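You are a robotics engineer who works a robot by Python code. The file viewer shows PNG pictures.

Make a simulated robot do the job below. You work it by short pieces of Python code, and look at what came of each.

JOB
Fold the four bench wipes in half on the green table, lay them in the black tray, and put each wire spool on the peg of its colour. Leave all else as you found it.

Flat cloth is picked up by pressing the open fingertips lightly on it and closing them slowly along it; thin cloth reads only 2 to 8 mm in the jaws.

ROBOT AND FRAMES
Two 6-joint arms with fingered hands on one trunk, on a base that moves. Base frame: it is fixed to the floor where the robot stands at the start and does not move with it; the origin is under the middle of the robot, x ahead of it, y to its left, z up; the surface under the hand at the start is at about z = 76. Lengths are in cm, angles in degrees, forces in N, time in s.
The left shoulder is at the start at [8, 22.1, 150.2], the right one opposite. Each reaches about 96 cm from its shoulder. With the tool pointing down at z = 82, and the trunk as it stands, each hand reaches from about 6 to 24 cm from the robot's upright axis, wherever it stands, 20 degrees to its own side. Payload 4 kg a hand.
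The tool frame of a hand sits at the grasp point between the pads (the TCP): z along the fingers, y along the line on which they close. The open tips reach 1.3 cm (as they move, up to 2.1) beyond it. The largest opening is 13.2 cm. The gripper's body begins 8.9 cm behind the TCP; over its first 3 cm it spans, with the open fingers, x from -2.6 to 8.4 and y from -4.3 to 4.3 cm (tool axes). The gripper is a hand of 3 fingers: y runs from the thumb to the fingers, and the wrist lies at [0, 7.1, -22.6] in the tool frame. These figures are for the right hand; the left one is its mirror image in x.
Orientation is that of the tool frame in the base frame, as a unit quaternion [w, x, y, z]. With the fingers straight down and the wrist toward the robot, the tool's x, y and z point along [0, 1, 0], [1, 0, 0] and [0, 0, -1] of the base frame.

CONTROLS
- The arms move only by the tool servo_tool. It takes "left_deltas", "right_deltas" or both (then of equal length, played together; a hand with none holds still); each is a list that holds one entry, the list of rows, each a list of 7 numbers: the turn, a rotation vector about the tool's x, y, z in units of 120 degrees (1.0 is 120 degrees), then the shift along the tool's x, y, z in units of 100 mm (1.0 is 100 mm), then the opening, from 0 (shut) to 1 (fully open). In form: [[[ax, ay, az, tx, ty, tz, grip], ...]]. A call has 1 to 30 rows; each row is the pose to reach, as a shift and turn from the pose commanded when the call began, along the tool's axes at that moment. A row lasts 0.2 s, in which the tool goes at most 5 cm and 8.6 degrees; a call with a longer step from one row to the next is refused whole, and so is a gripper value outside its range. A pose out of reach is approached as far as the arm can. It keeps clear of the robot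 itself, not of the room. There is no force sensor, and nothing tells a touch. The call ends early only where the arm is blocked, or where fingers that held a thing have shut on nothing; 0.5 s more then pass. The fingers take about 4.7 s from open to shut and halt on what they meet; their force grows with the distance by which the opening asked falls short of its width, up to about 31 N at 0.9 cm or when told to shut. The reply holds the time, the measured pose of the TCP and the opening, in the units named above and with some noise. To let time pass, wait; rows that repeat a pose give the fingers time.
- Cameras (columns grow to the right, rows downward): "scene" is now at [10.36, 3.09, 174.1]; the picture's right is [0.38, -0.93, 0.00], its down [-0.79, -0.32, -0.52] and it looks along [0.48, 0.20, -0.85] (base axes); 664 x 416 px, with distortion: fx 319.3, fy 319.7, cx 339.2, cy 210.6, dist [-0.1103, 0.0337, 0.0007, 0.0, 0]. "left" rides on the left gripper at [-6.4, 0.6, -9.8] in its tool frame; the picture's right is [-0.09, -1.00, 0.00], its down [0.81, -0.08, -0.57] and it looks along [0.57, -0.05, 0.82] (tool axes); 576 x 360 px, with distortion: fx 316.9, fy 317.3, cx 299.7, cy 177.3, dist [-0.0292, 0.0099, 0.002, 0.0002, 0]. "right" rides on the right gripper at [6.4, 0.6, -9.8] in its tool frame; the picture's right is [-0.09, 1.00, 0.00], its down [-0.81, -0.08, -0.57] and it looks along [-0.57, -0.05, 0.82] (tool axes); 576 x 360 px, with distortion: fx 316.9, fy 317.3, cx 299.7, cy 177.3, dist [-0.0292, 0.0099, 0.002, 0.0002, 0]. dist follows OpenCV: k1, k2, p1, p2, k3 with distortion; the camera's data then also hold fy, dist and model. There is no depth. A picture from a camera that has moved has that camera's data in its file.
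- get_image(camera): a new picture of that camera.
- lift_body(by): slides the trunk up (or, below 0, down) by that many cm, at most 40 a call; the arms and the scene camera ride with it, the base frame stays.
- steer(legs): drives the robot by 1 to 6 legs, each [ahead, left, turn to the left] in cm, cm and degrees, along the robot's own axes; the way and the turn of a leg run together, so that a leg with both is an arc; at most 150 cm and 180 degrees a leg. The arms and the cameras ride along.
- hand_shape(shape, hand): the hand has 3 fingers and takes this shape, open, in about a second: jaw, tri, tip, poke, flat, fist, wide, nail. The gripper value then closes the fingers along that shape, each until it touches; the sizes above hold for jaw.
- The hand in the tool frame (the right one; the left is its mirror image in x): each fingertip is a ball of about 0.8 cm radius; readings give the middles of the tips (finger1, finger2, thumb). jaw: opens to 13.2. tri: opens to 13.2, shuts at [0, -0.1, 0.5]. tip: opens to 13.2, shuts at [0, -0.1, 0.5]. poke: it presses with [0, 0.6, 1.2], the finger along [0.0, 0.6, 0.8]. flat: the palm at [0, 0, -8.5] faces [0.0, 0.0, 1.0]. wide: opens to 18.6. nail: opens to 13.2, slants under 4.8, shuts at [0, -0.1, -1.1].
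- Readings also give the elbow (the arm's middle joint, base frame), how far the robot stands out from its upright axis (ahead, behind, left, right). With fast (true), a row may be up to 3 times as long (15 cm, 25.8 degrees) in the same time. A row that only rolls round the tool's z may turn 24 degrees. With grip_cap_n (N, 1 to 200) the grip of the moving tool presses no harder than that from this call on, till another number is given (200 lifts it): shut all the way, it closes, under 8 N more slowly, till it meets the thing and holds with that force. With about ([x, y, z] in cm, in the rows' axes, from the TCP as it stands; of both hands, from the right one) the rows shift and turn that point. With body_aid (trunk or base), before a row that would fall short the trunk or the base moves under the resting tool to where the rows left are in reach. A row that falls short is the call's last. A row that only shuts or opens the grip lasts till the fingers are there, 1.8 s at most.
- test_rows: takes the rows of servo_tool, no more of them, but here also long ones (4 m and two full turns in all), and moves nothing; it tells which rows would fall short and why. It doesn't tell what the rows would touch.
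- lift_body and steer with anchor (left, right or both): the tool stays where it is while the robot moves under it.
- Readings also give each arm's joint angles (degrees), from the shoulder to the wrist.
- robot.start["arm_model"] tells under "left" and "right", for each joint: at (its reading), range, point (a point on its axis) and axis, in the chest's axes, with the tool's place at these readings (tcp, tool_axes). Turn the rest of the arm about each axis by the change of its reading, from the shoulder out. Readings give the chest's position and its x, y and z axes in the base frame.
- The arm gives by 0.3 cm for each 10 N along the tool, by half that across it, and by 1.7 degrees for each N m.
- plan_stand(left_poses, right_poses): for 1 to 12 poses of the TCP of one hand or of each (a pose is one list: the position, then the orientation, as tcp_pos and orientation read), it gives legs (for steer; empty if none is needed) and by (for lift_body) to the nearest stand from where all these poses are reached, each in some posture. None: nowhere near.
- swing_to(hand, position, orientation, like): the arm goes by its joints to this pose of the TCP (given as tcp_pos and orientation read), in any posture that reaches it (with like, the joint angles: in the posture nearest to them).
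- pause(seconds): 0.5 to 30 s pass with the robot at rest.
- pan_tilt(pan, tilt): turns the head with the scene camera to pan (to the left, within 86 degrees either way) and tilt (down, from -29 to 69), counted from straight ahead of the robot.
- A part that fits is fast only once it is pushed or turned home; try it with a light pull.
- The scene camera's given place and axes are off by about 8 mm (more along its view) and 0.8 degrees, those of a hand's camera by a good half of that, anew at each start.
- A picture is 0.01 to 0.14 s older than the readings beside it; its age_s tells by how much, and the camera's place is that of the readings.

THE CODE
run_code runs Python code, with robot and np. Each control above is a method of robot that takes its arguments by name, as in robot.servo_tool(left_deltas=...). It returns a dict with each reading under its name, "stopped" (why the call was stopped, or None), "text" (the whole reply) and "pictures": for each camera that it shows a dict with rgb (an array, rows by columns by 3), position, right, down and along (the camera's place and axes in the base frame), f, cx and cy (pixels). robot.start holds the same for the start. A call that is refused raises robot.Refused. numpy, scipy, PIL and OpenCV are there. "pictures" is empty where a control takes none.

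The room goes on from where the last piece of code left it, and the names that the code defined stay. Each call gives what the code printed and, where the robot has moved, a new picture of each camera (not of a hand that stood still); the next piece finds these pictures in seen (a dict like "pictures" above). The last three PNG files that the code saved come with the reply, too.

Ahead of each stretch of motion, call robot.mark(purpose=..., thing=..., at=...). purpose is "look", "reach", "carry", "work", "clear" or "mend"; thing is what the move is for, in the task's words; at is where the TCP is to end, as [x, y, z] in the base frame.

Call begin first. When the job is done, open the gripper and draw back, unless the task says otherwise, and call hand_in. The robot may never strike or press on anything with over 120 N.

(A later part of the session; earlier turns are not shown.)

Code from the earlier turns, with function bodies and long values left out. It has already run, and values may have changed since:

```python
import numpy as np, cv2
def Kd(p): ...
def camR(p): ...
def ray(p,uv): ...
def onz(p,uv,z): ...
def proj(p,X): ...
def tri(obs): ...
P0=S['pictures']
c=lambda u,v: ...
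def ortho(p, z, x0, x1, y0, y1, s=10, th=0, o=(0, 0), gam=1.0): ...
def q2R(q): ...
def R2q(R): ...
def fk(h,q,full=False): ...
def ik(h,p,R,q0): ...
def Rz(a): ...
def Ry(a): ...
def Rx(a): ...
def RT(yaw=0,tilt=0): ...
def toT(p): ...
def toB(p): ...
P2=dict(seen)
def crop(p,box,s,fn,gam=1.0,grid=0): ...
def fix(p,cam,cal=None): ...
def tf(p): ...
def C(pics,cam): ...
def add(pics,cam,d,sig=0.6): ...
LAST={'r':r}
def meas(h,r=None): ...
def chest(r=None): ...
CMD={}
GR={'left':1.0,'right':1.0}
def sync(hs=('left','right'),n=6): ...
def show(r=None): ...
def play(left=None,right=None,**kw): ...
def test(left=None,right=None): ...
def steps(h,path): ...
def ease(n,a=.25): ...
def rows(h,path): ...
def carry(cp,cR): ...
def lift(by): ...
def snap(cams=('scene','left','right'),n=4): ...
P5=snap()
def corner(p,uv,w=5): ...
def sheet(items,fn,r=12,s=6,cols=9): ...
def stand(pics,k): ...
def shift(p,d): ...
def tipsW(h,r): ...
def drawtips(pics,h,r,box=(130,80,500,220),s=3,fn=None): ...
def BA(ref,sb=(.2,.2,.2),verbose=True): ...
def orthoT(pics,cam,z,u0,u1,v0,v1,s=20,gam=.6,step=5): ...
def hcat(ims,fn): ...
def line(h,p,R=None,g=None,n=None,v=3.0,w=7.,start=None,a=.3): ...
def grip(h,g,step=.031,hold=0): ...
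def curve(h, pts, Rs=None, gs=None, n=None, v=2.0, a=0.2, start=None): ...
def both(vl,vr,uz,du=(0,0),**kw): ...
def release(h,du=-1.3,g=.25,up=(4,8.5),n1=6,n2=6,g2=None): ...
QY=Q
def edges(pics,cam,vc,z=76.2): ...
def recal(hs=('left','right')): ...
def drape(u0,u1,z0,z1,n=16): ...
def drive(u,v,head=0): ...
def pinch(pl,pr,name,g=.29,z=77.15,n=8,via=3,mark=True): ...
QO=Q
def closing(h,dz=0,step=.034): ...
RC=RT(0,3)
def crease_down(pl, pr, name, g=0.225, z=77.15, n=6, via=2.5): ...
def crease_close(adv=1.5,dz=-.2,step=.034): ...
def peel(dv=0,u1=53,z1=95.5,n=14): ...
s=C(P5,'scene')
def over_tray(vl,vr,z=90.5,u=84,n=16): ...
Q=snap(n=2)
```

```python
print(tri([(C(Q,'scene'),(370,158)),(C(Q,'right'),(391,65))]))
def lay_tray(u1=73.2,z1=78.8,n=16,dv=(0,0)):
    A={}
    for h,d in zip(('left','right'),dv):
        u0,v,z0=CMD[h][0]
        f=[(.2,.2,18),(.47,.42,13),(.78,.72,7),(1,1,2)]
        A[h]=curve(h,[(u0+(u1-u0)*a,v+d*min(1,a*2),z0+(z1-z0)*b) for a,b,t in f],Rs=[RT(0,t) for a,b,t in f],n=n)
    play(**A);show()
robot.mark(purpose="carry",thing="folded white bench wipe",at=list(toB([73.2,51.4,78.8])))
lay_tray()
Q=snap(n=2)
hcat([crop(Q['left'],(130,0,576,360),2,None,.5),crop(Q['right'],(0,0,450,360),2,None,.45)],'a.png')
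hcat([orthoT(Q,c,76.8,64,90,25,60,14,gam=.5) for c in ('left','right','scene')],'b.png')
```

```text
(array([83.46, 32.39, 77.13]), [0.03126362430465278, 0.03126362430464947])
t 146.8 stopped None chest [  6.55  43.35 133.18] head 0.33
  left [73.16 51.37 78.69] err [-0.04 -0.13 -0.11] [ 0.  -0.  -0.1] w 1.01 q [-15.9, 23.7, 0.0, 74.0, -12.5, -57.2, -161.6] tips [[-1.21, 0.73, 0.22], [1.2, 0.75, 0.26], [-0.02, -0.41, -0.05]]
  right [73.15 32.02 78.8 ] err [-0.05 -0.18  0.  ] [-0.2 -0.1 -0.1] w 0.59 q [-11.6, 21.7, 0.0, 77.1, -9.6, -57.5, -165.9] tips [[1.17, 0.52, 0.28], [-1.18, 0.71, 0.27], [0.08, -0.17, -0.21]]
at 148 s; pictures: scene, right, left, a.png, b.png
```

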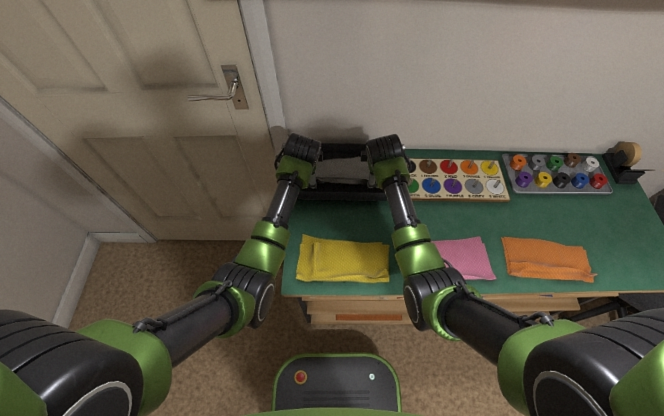

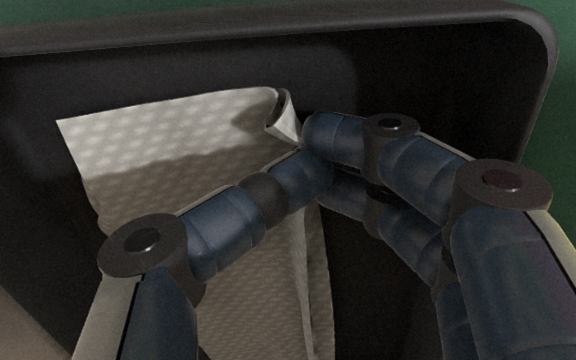

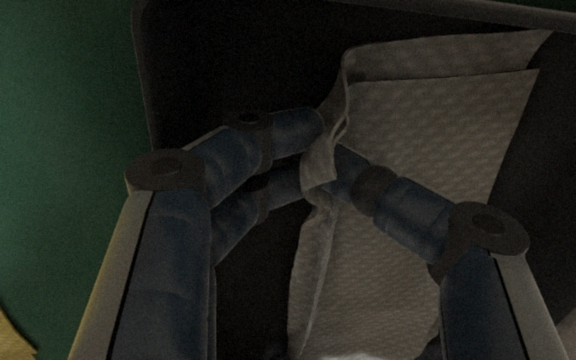

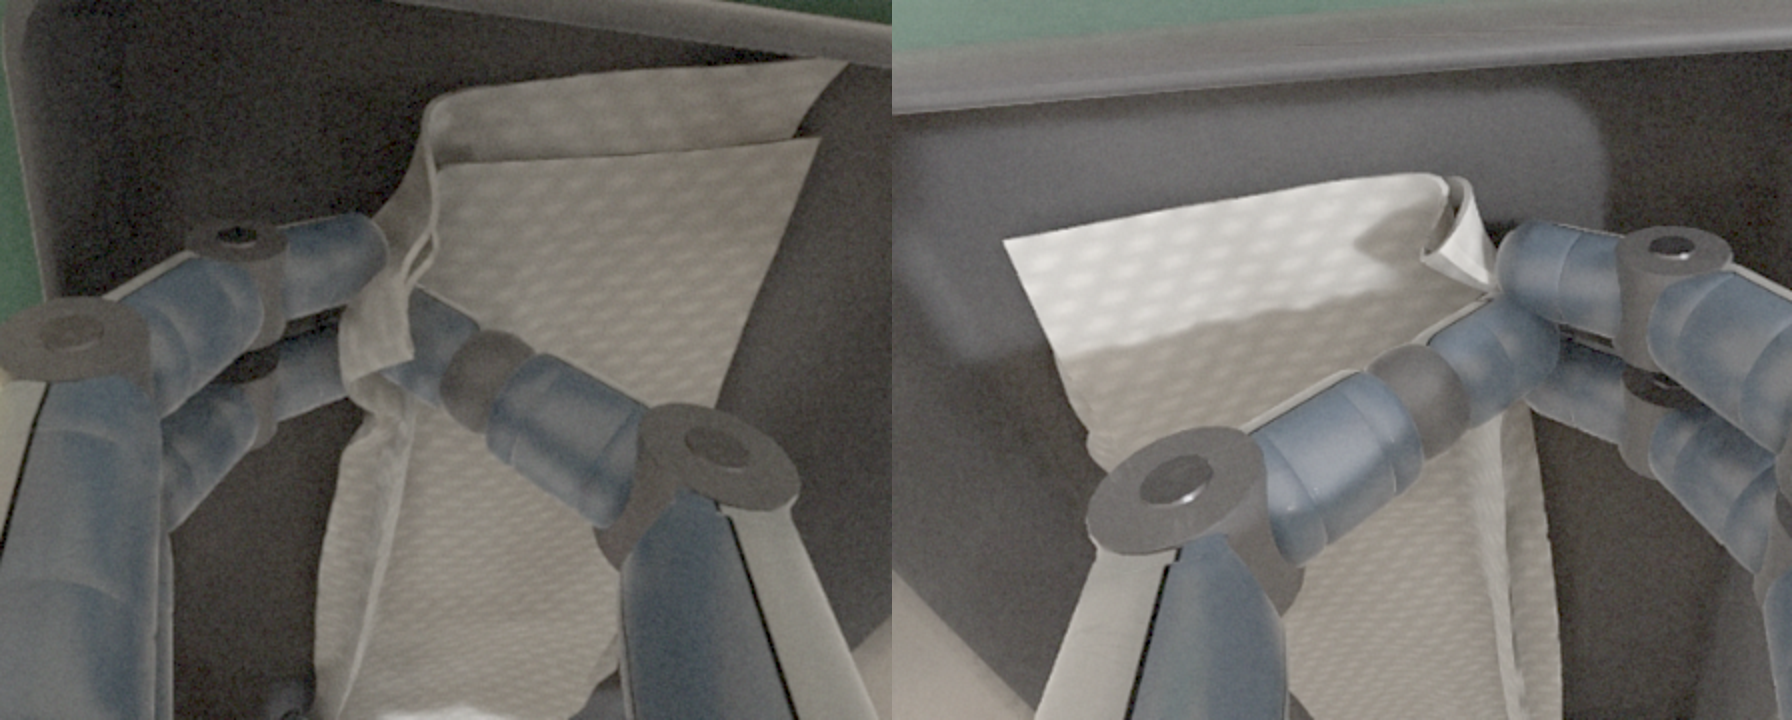

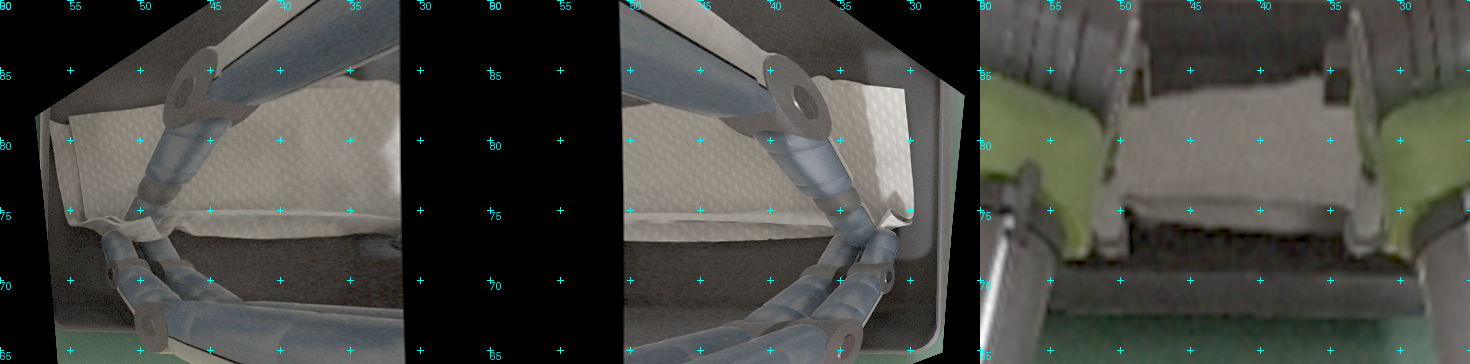

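```python
def release_tray(g=.2,end=(69,88.5),rise=1.0):
    A={}
    for h in ('left','right'):
        p,R=CMD[h];n1=5
        a=[(p+np.array([0.2,0,rise])*(i+1)/n1,R,g*(i+1)/n1) for i in range(n1)]
        a+=[a[-1]]
        A[h]=a+curve(h,[a[-1][0]+[-1.0,0,1.3],a[-1][0]+[-2.3,0,3.5],(end[0],p[1],end[1])],Rs=[R,RC,RC],gs=[g,g,.225],n=7,start=a[-1])
    play(**A);show()
robot.mark(purpose="clear",thing="folded white bench wipe",at=list(toB([69,51.4,88.5])))
release_tray()
Q=snap()
hcat([orthoT(Q,c,76.8,64,90,25,60,14,gam=.5) for c in ('left','right','scene')],'b.png')
```

```text
t 151.2 stopped None chest [  6.53  43.35 133.18] head 0.33
  left [69.02 51.33 88.37] err [ 0.02 -0.17 -0.13] [0.1 0.  0.1] w 2.75 q [-17.3, 19.6, 0.0, 96.3, -12.1, -74.4, -164.2] tips [[-1.21, 2.36, 0.58], [1.15, 2.21, 0.65], [0.01, -2.36, 0.44]]
  right [68.95 32.05 88.48] err [-0.05 -0.15 -0.02] [-0.   0.1 -0.1] w 2.81 q [-12.8, 18.0, 0.0, 99.0, -9.3, -74.9, -167.8] tips [[1.19, 2.19, 0.55], [-1.23, 2.26, 0.49], [0.01, -2.38, 0.36]]
at 151 s; pictures: scene, right, left, b.png
```

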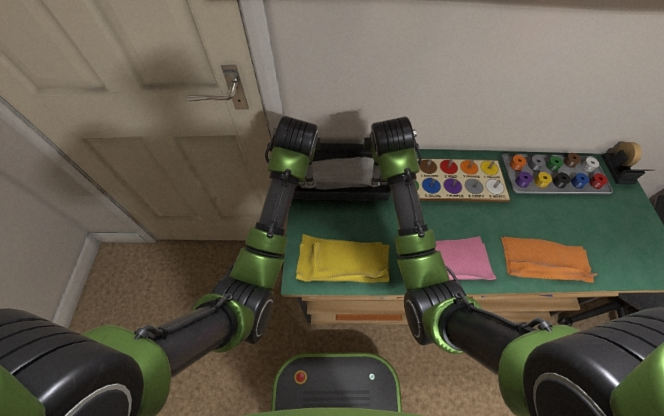

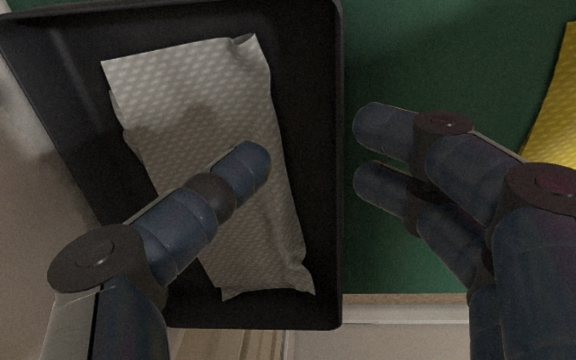

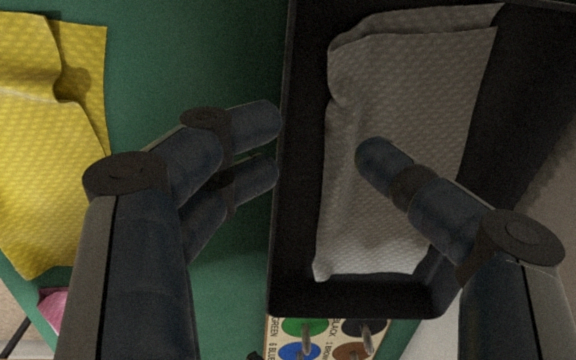

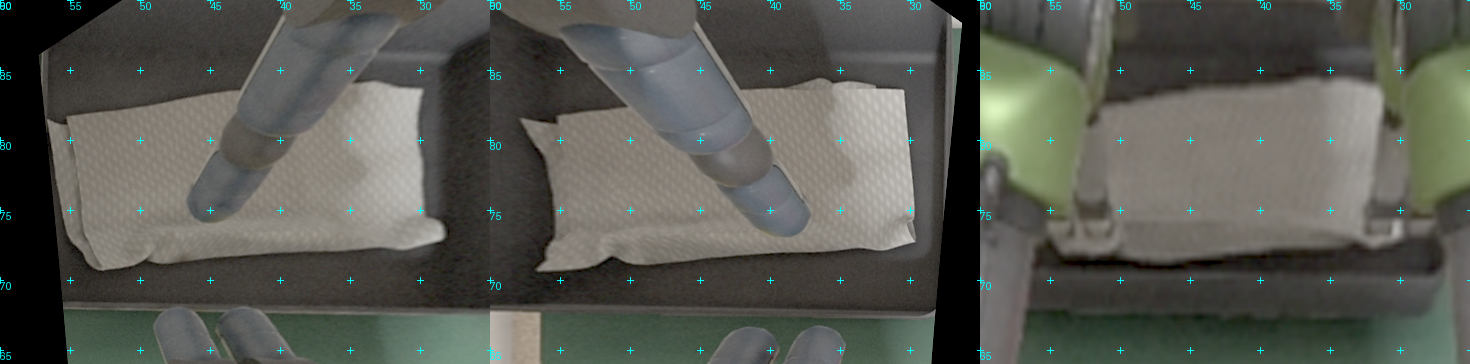

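```python
QT1=Q
recal()
def crease_down(pl,pr,name,g=.225,z=77.15,n=None,via=4):
    hs=(g*13.2+1.7)/2
    robot.mark(purpose="reach",thing=name,at=list(toB([pl[0]-hs,pl[1],z])))
    A={}
    for h,p in (('left',pl),('right',pr)):
        c=CMD[h][0];e=np.array([p[0]-hs,p[1],z])
        pts=[e+[0,0,via],e]
        if c[0]-e[0]>12: pts=[np.array([e[0]+7,e[1],z+via+4])]+pts
        A[h]=curve(h,pts,Rs=[RC]*len(pts),gs=[g]*len(pts),n=n,a=.3,v=2.8);n=len(A[h])
    play(**A);show()
hcat([orthoT(QY,c,76.6,39,59,26,58,22,gam=.6,step=2) for c in ('left','right')],'b.png')
crease_down((44.6,51.6),(45.5,32.4),"folded yellow bench wipe",g=.25)
Qa=snap(n=2)
hcat([crop(Qa['left'],(130,40,480,360),2,None,.7),crop(Qa['right'],(130,40,480,360),2,None,.6)],'a.png')
```

```text
t 155.1 stopped None chest [  6.01  43.38 133.23] head 0.33
  left [41.91 51.63 77.53] err [-0.19  0.03  0.38] [0.1 0.  0.1] w 3.15 q [-35.4, -21.4, 0.0, 122.3, -25.4, -65.9, -141.8] tips [[-1.15, 2.46, 0.4], [1.17, 2.43, 0.51], [-0.04, -2.5, 0.46]]
  right [42.86 32.43 77.58] err [-0.14  0.03  0.43] [-0.1  0.3 -0.1] w 3.26 q [-28.1, -22.7, 0.0, 123.3, -21.3, -63.3, -148.4] tips [[1.19, 2.29, 0.53], [-1.28, 2.44, 0.51], [-0.01, -2.55, 0.34]]
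at 155 s; pictures: scene, right, left, b.png, a.png
```

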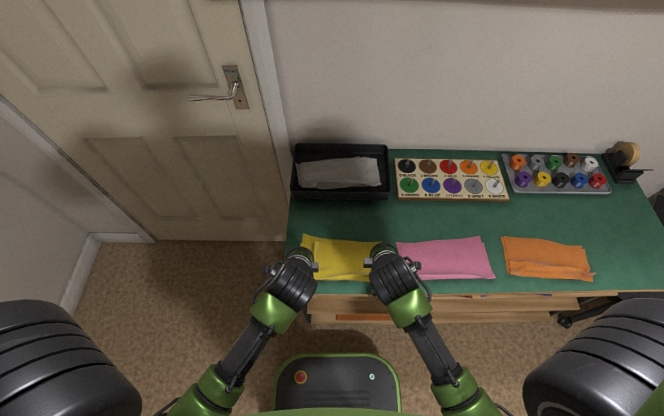

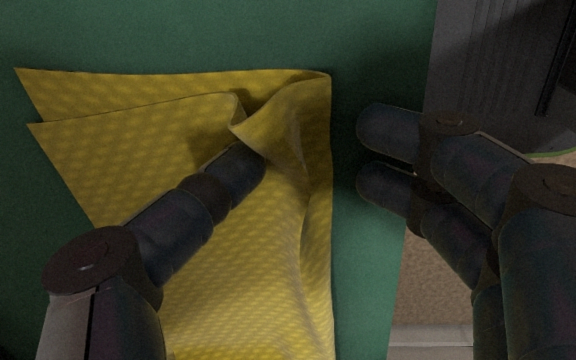

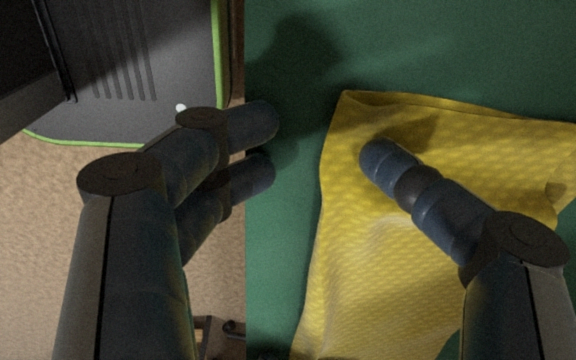

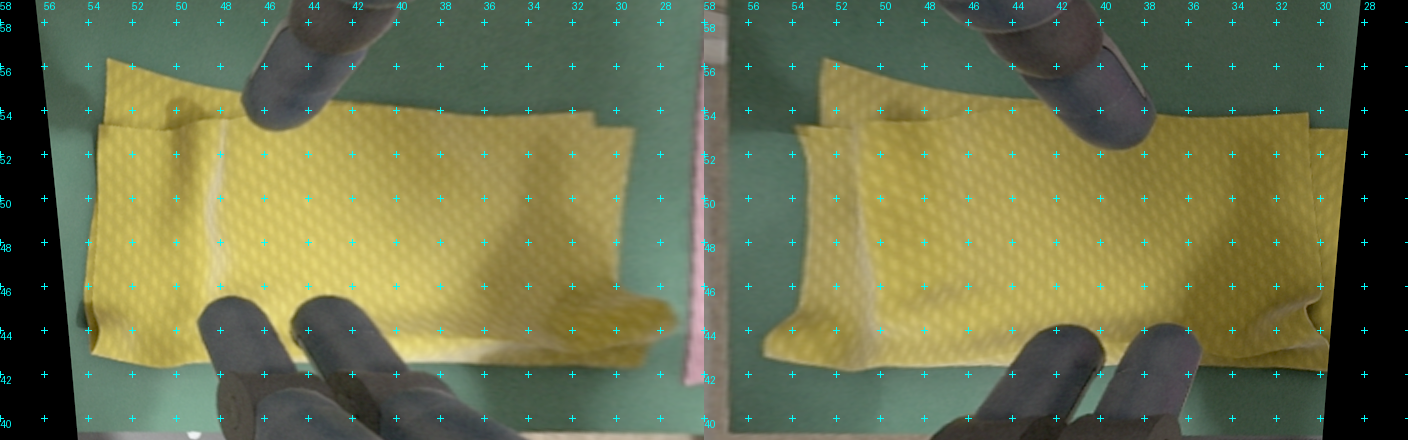

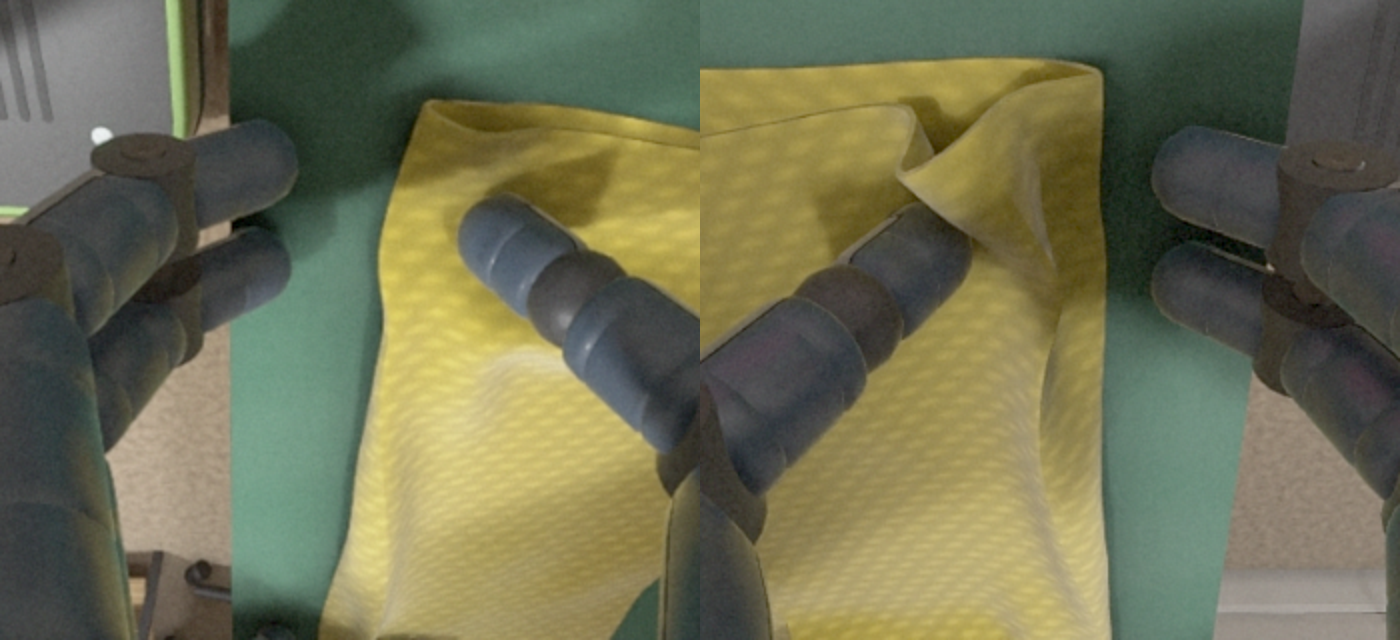

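```python
def crease_close(adv=(1.5,1.5),dz=-.2,step=.034):
    A={}
    for h,ad in zip(('left','right'),adv):
        p,R=CMD[h];g0=GR[h];n=int(round(g0/step))
        A[h]=[(p+np.array([ad,0,dz])*(i+1)/n,R,float(g0*(1-(i+1)/n))) for i in range(n)]
        A[h]+=[A[h][-1]]*2
    play(**A);show()
crease_close((3.3,1.6))
Qa=snap(n=1)
hcat([crop(Qa['left'],(130,40,480,360),2,None,.7),crop(Qa['right'],(130,40,480,360),2,None,.6)],'a.png')
assert min(LAST['r']['left_width'],LAST['r']['right_width'])>.5
robot.mark(purpose="carry",thing="folded yellow bench wipe",at=list(toB([56,51.6,95.5])))
peel(.1,u1=56)
```

```text
t 157.2 stopped None chest [  5.97  43.37 133.19] head 0.33
  left [45.11 51.65 77.21] err [-0.29  0.05  0.26] [0.2 0.1 0.1] w 0.77 q [-31.5, -17.1, 0.0, 118.6, -23.0, -64.9, -146.0] tips [[-1.2, 0.87, 0.29], [1.16, 0.48, 0.19], [-0.02, -0.18, -0.12]]
  right [44.32 32.44 77.22] err [-0.28  0.04  0.27] [ 0.   0.2 -0.1] w 1.24 q [-26.5, -20.6, 0.0, 121.3, -20.2, -62.7, -149.9] tips [[1.15, 0.72, 0.19], [-1.2, 0.93, 0.22], [-0.02, -0.31, -0.21]]
t 160.5 stopped None chest [  6.42  43.36 133.18] head 0.33
  left [55.96 51.67 95.48] err [-0.04 -0.03 -0.02] [0.1 0.1 0.1] w 0.2 q [-22.8, 8.2, 0.0, 126.0, -15.3, -93.4, -164.1] tips [[-1.25, 0.65, 0.36], [1.27, 0.3, 0.17], [0.03, 0.14, -0.04]]
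  right [56.   32.33 95.47] err [ 0.    0.03 -0.03] [ 0.   0.2 -0.1] w 0.97 q [-18.0, 6.7, 0.0, 128.1, -12.4, -93.2, -167.0] tips [[1.18, 0.81, 0.28], [-1.17, 0.85, 0.3], [0.0, -0.41, -0.11]]
at 161 s; pictures: scene, right, left, a.png
```

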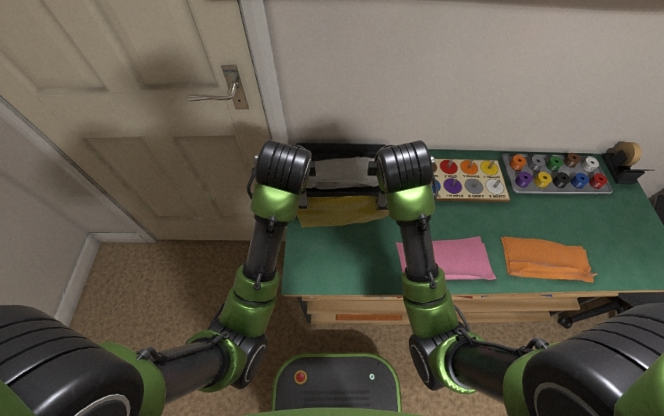

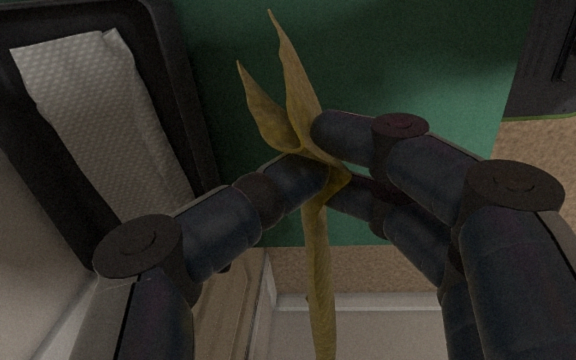

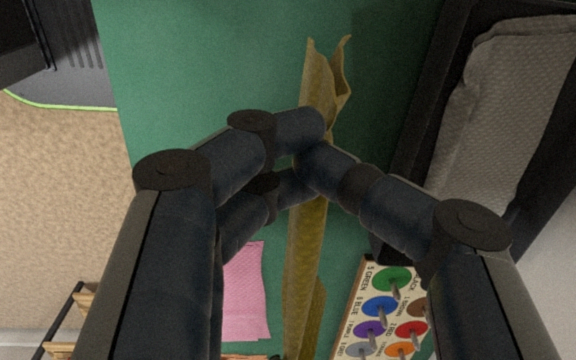

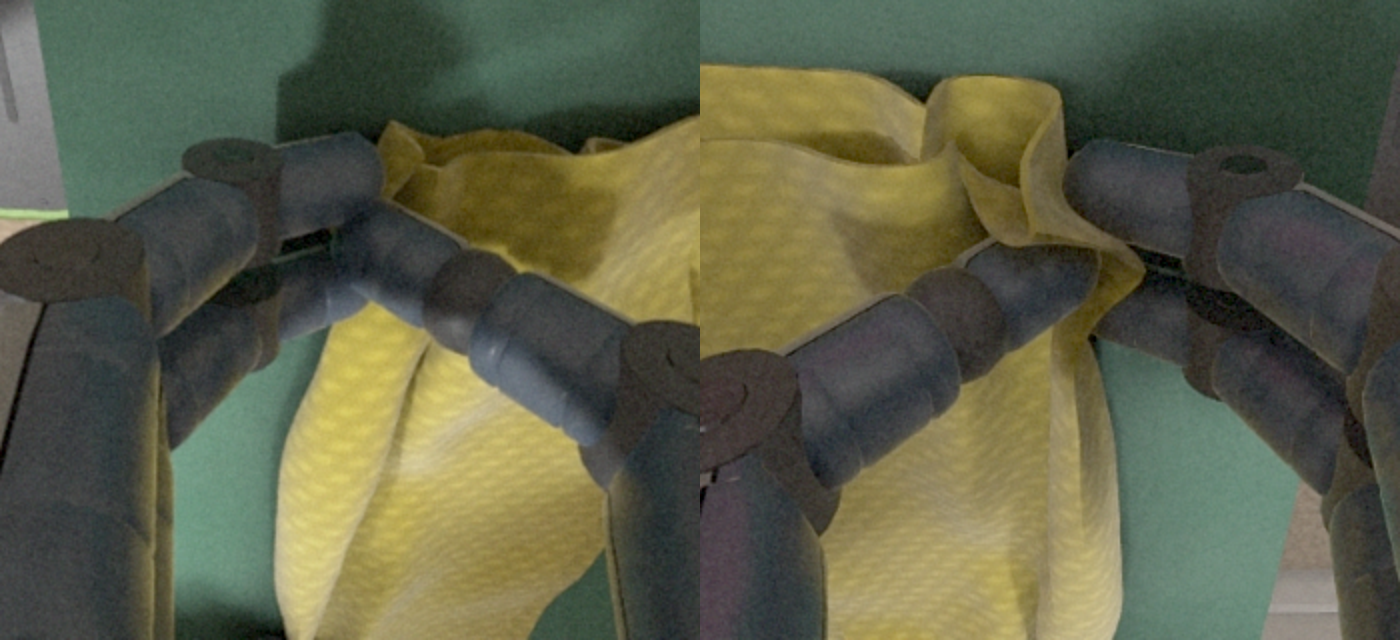

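```python
def to_tray(vl,vr,u0=82.8,z0=91.3,u1=72.3,z1=79.8,tilt=12):
    A={}
    for h,v in (('left',vl),('right',vr)):
        a=curve(h,[(72,v,95.5),(u0-1.5,v,94.7),(u0,v,z0+1)],Rs=[RT(0,7),RT(0,tilt),RT(0,tilt)],n=15,a=.3)
        f=[(.2,.25,tilt*.8),(.47,.46,tilt*.6),(.78,.74,tilt*.3),(1,1,1)]
        A[h]=a+curve(h,[(u0+(u1-u0)*x,v,z0+1+(z1-z0-1)*y) for x,y,t in f],Rs=[RT(0,t) for x,y,t in f],n=15,start=a[-1])
    test(**A)
    play(**A);show()
robot.mark(purpose="carry",thing="folded yellow bench wipe",at=list(toB([72.3,52,79.8])))
to_tray(52.0,32.6)
Q=snap(n=2)
hcat([orthoT(Q,c,77.4,64,90,25,60,14,gam=.5) for c in ('left','right','scene')],'b.png')
```

```text
every row is in reach
left fingertips at the last pose, as now bent (base frame): [[20.7, 86.9, 79.4], [22.5, 85.2, 79.6], [21.8, 86.3, 79.9]]
right fingertips at the last pose, as now bent (base frame): [[34.6, 70.0, 79.4], [33.1, 71.9, 79.4], [34.7, 71.6, 79.8]]
t 167.4 stopped None chest [  6.55  43.35 133.18] head 0.33
  left [72.3  51.99 79.76] err [ 0.   -0.01 -0.04] [ 0.  -0.1 -0.1] w 0.14 q [-15.3, 22.6, 0.0, 77.6, -11.3, -60.4, -163.0] tips [[-1.25, 0.65, 0.36], [1.27, 0.3, 0.17], [0.03, 0.14, -0.04]]
  right [72.33 32.61 79.75] err [ 0.03  0.01 -0.05] [-0.2  0.  -0.2] w 0.95 q [-12.4, 21.5, 0.0, 79.3, -9.9, -60.8, -165.4] tips [[1.25, 0.68, 0.29], [-1.17, 0.85, 0.3], [0.0, -0.41, -0.11]]
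at 167 s; pictures: scene, right, left, b.png
```

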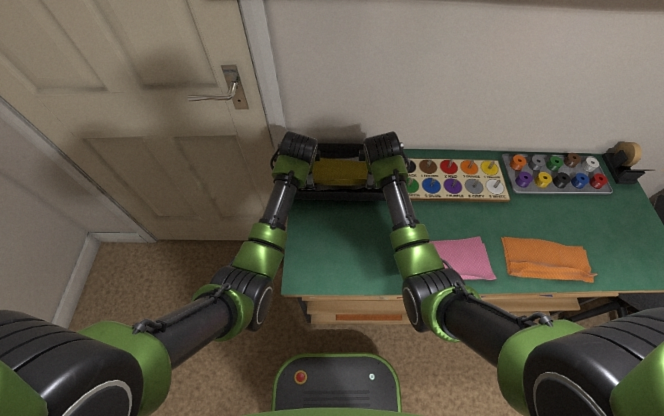

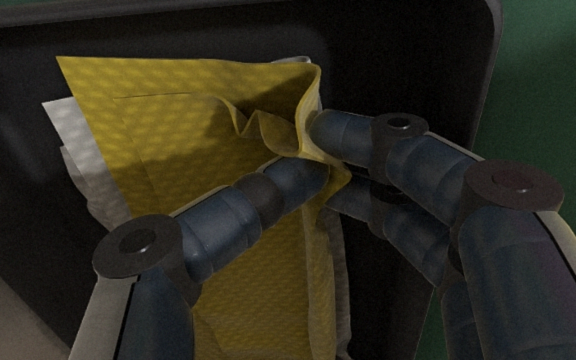

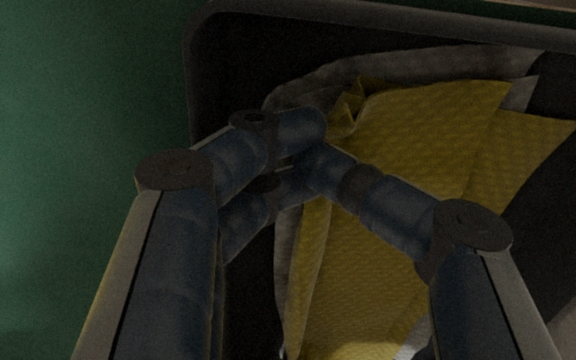

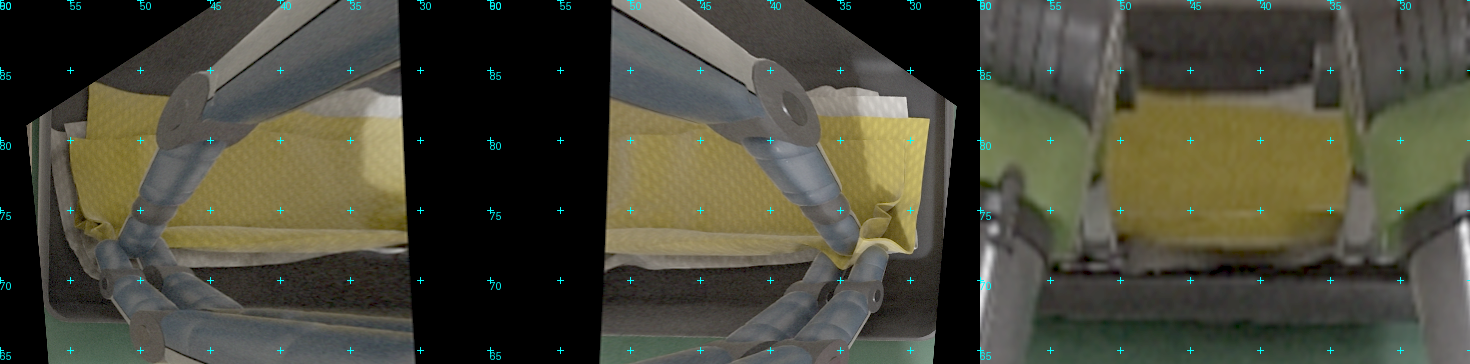

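```python
robot.mark(purpose="clear",thing="folded yellow bench wipe",at=list(toB([73,52,84])))
A={}
for h in ('left','right'):
    p,R=CMD[h];n1=5;g=.17
    a=[(p+np.array([0.3,0,.6])*(i+1)/n1,R,g*(i+1)/n1) for i in range(n1)];a+=[a[-1]]
    A[h]=a+curve(h,[a[-1][0]+[-.5,0,1.8],(73,p[1],84.3)],Rs=[R,RT(0,8)],gs=[g,g],n=4,start=a[-1])
play(**A);show()
Q=snap()
hcat([orthoT(Q,c,77.4,64,90,25,60,14,gam=.5) for c in ('left','right','scene')],'b.png')
hcat([crop(Q['left'],(200,0,576,360),2,None,.5,20),crop(Q['right'],(0,0,400,360),2,None,.45,20)],'a.png')
```

```text
t 169.8 stopped None chest [  6.54  43.36 133.18] head 0.33
  left [72.98 51.99 84.28] err [-0.02 -0.01 -0.02] [ 0.  0. -0.] w 2.2 q [-15.9, 20.3, 0.0, 86.9, -13.2, -60.7, -162.9] tips [[-1.17, 1.89, 0.54], [1.21, 1.9, 0.51], [0.07, -2.01, 0.41]]
  right [73.04 32.56 84.25] err [ 0.04 -0.04 -0.05] [-0.   0.3 -0.3] w 2.2 q [-12.8, 19.3, 0.0, 88.4, -11.4, -61.1, -165.4] tips [[1.16, 1.92, 0.53], [-1.19, 1.96, 0.48], [0.01, -2.19, 0.5]]
at 170 s; pictures: scene, right, left, b.png, a.png
```

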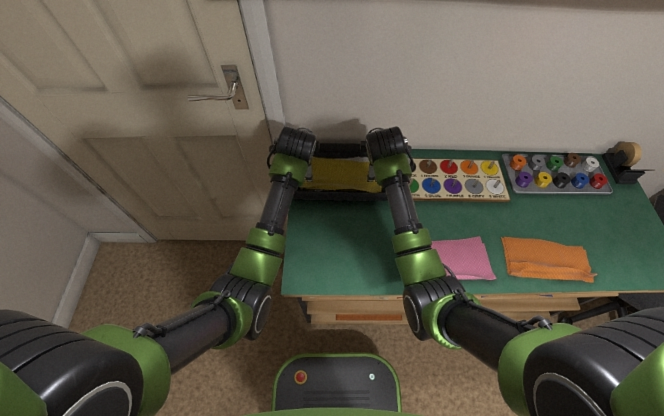

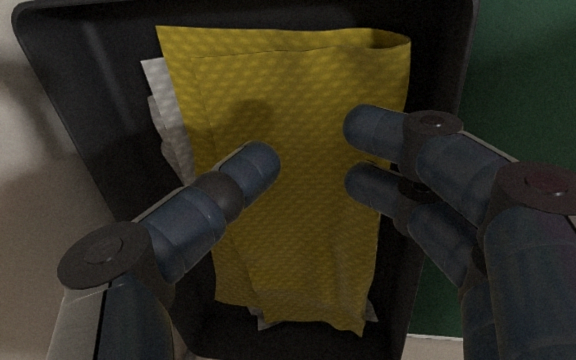

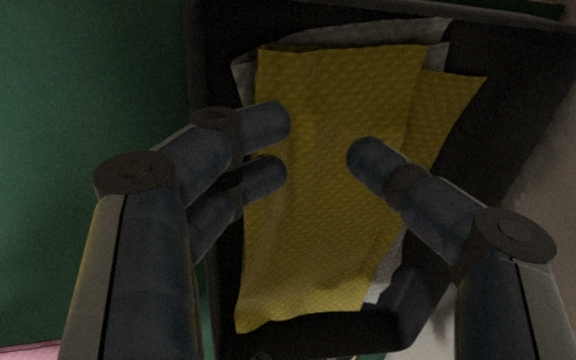

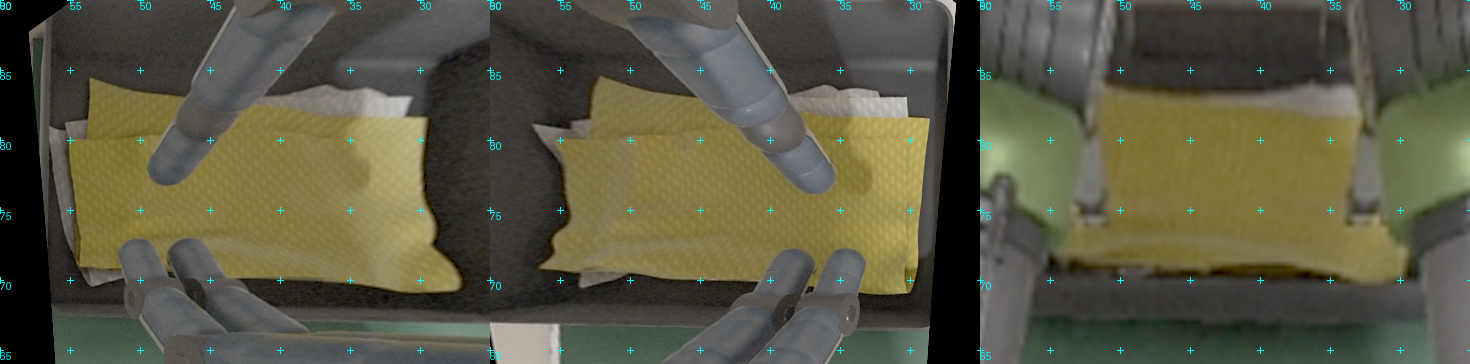

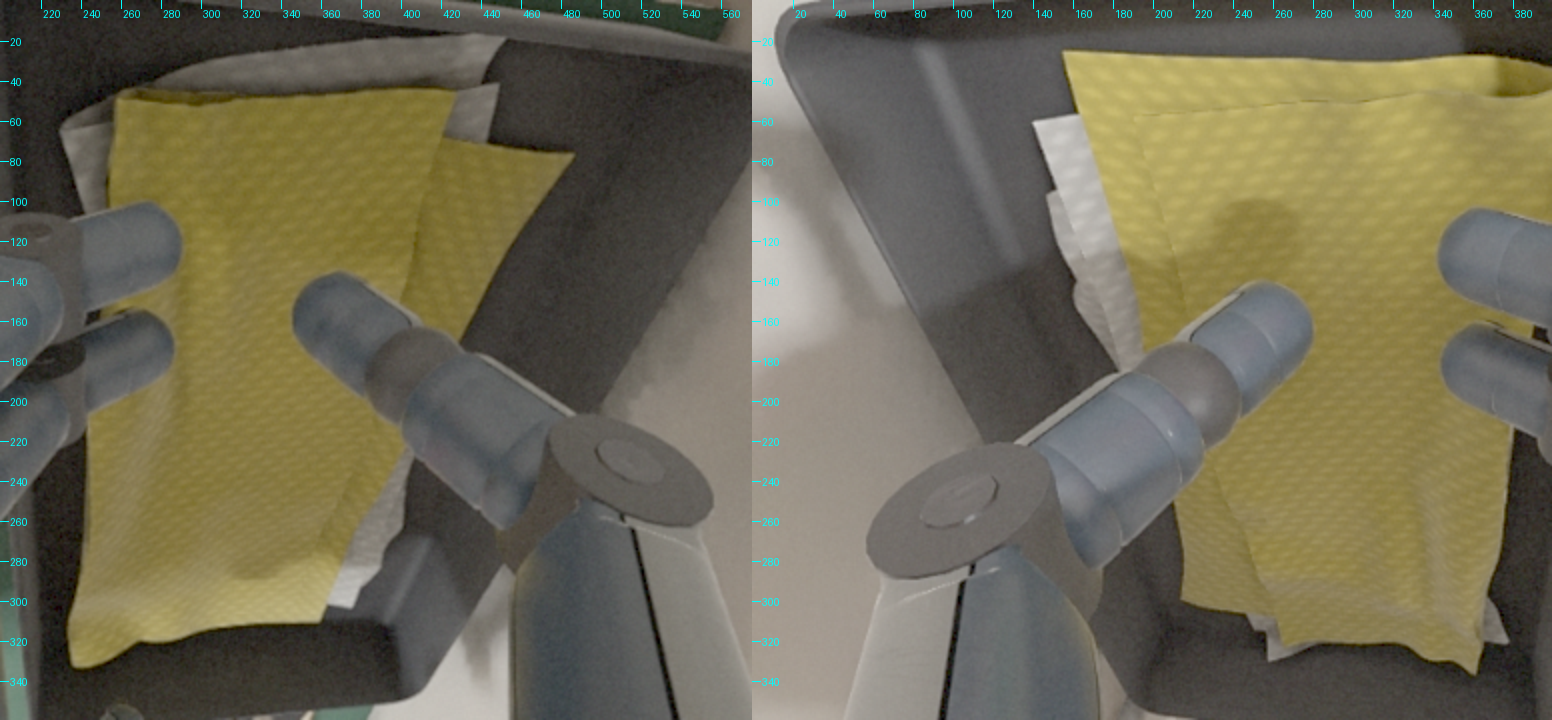

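```python
l,rr=C(Q,'left'),C(Q,'right')
for n,a,b in [('botL',(486,76),(214.5,299)),('topL',(426,44.5),(266,320)),('botR',(359.5,310),(155,25)),('whR',(376,303),(140,60))]:
    print(n,*tri([(l,a),(rr,b)]))
print(onz(rr,(192,57),77.2))
```

```text
botL [85.14 53.4  76.56] [0.03679209670983307, 0.036792096709844346]
topL [80.02 55.11 77.31] [0.015288678380400307, 0.01528867838040665]
botR [81.97 28.7  76.79] [0.04613513565437708, 0.04613513565436116]
whR [83.3  30.32 77.13] [0.030099466729174615, 0.03009946672918249]
[80.13 30.34 77.2 ]
at 170 s; pictures: none, as the robot has not moved
```

```python
RS=RT(0,30)
robot.mark(purpose="mend",thing="yellow bench wipe (upper layer short)",at=list(toB([79,52.6,78.7])))
A={h:curve(h,[(78.5,v,82),(79,v,80.3),(79,v,78.7)],Rs=[RT(0,24),RS,RS],gs=[.06,.04,.04],n=9,a=.3) for h,v in (('left',52.6),('right',32.9))}
test(**A);play(**A);show()
```

```text
every row is in reach
left fingertips at the last pose, as now bent (base frame): [[24.8, 91.1, 77.3], [26.4, 89.3, 77.3], [28.1, 92.3, 79.3]]
right fingertips at the last pose, as now bent (base frame): [[39.1, 74.2, 77.2], [37.6, 76.0, 77.2], [41.0, 77.3, 79.3]]
t 172.2 stopped None chest [  6.51  43.36 133.18] head 0.33
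  left [78.97 52.61 78.62] err [-0.03  0.01 -0.08] [0.3 0.3 0.1] w 0.45 q [-15.7, 17.5, 0.0, 72.6, -36.2, -25.4, -141.3] tips [[-1.25, 1.0, 0.53], [1.13, 0.99, 0.5], [-0.03, -1.15, 0.35]]
  right [79.02 32.86 78.68] err [ 0.02 -0.04 -0.02] [0.1 0.1 0.1] w 0.49 q [-13.4, 16.5, 0.0, 74.1, -32.1, -24.5, -145.4] tips [[1.22, 0.93, 0.55], [-1.2, 0.99, 0.5], [0.07, -1.25, 0.5]]
at 172 s; pictures: scene, right, left
```

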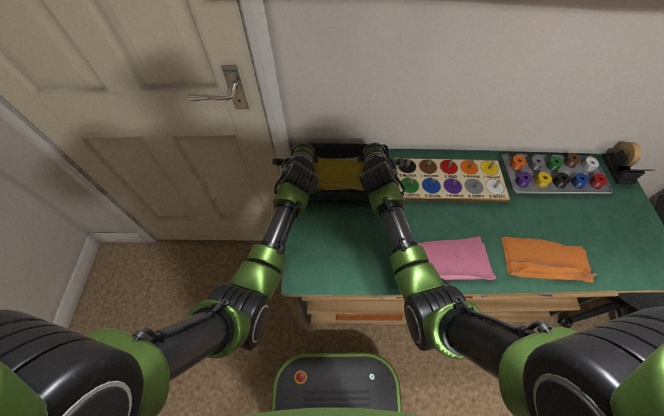

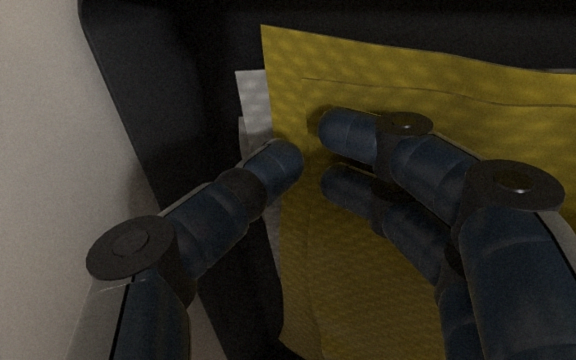

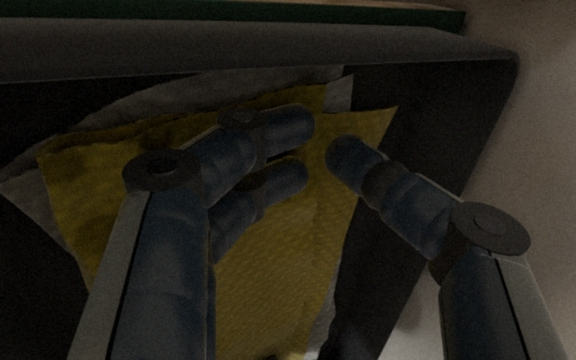

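```python
A={}
for h,e in (('left',(81.2,52.0,78.4)),('right',(80.8,31.9,78.42))):
    p=CMD[h][0];a=[(p+[0,0,-.25],RS,GR[h])]
    A[h]=a+line(h,e,n=6,start=a[-1])
play(**A);show()
Q=snap()
hcat([orthoT(Q,c,76.9,64,90,25,60,14,gam=.45) for c in ('left','right','scene')],'b.png')
```

```text
t 174.3 stopped None chest [  6.41  43.37 133.19] head 0.33
  left [81.13 51.99 78.51] err [-0.07 -0.01  0.11] [0.3 0.3 0.1] w 0.49 q [-15.7, 21.7, 0.0, 66.2, -39.2, -23.7, -138.0] tips [[-1.14, 1.1, 0.52], [1.27, 1.08, 0.49], [-0.03, -1.15, 0.35]]
  right [80.79 31.93 78.56] err [-0.01  0.03  0.14] [0.1 0.1 0.1] w 0.49 q [-11.8, 19.2, 0.0, 69.9, -31.0, -22.4, -146.7] tips [[1.22, 0.93, 0.55], [-1.22, 1.12, 0.56], [0.07, -1.25, 0.5]]
at 174 s; pictures: scene, right, left, b.png
```

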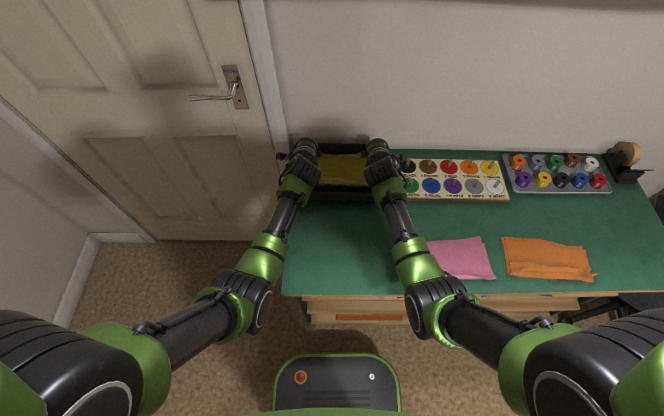

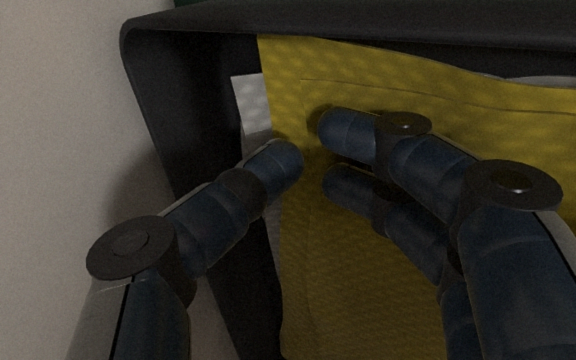

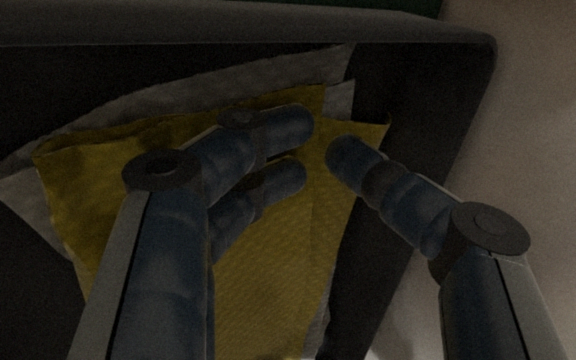

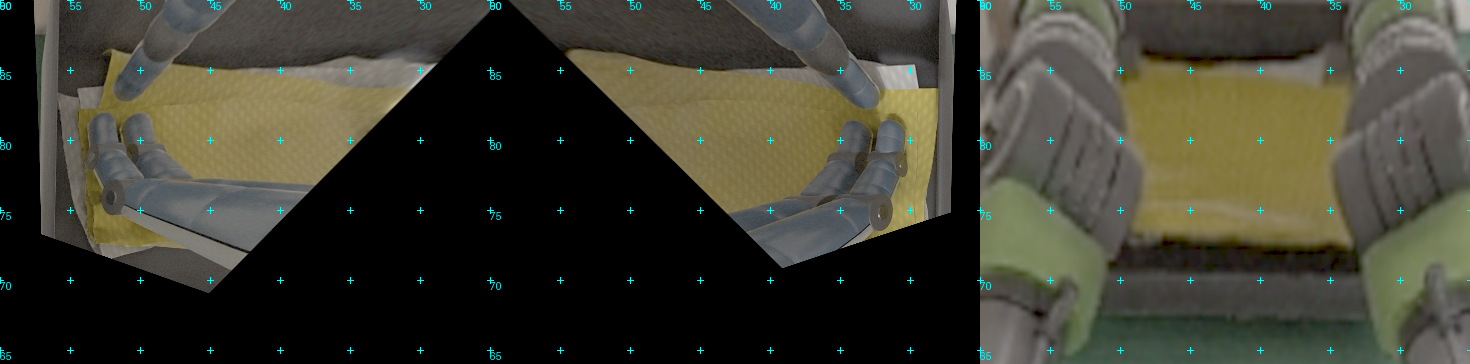

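```python
robot.mark(purpose="mend",thing="yellow bench wipe (lay it anew)",at=list(toB([73,51,84])))
A={}
for h,v in (('left',51),('right',32)):
    p=CMD[h][0]
    A[h]=curve(h,[p+[0,0,1.5],(77.5,v,83),(73,v,84)],Rs=[RT(0,27),RT(0,13),RT(0,0)],gs=[.06,.14,.21],n=9,a=.25)
play(**A);show()
Q=snap(n=6)
hcat([orthoT(Q,c,77.2,66,88,26,58,22,gam=.45,step=2) for c in ('left','right')],'b.png')
hcat([crop(Q['left'],(160,0,560,360),2,None,.45,20),crop(Q['right'],(80,0,480,360),2,None,.45,20)],'a.png')
crop(Q['scene'],(285,135,400,205),10,'c.png',.5,10)
```

```text
t 176.4 stopped None chest [  6.57  43.35 133.18] head 0.33
  left [73.02 50.98 83.96] err [ 0.02 -0.02 -0.04] [ 0.   0.  -0.1] w 2.59 q [-16.0, 25.7, 0.0, 80.2, -10.9, -67.1, -163.7] tips [[-1.23, 2.16, 0.51], [1.21, 2.11, 0.6], [0.05, -2.23, 0.43]]
  right [73.04 31.96 83.93] err [ 0.04 -0.04 -0.07] [-0.1 -0.  -0.1] w 2.66 q [-11.4, 23.8, 0.0, 83.0, -8.3, -67.4, -167.7] tips [[1.18, 2.21, 0.62], [-1.19, 2.06, 0.48], [0.0, -2.31, 0.39]]
at 176 s; pictures: scene, right, left, b.png, a.png, c.png
```

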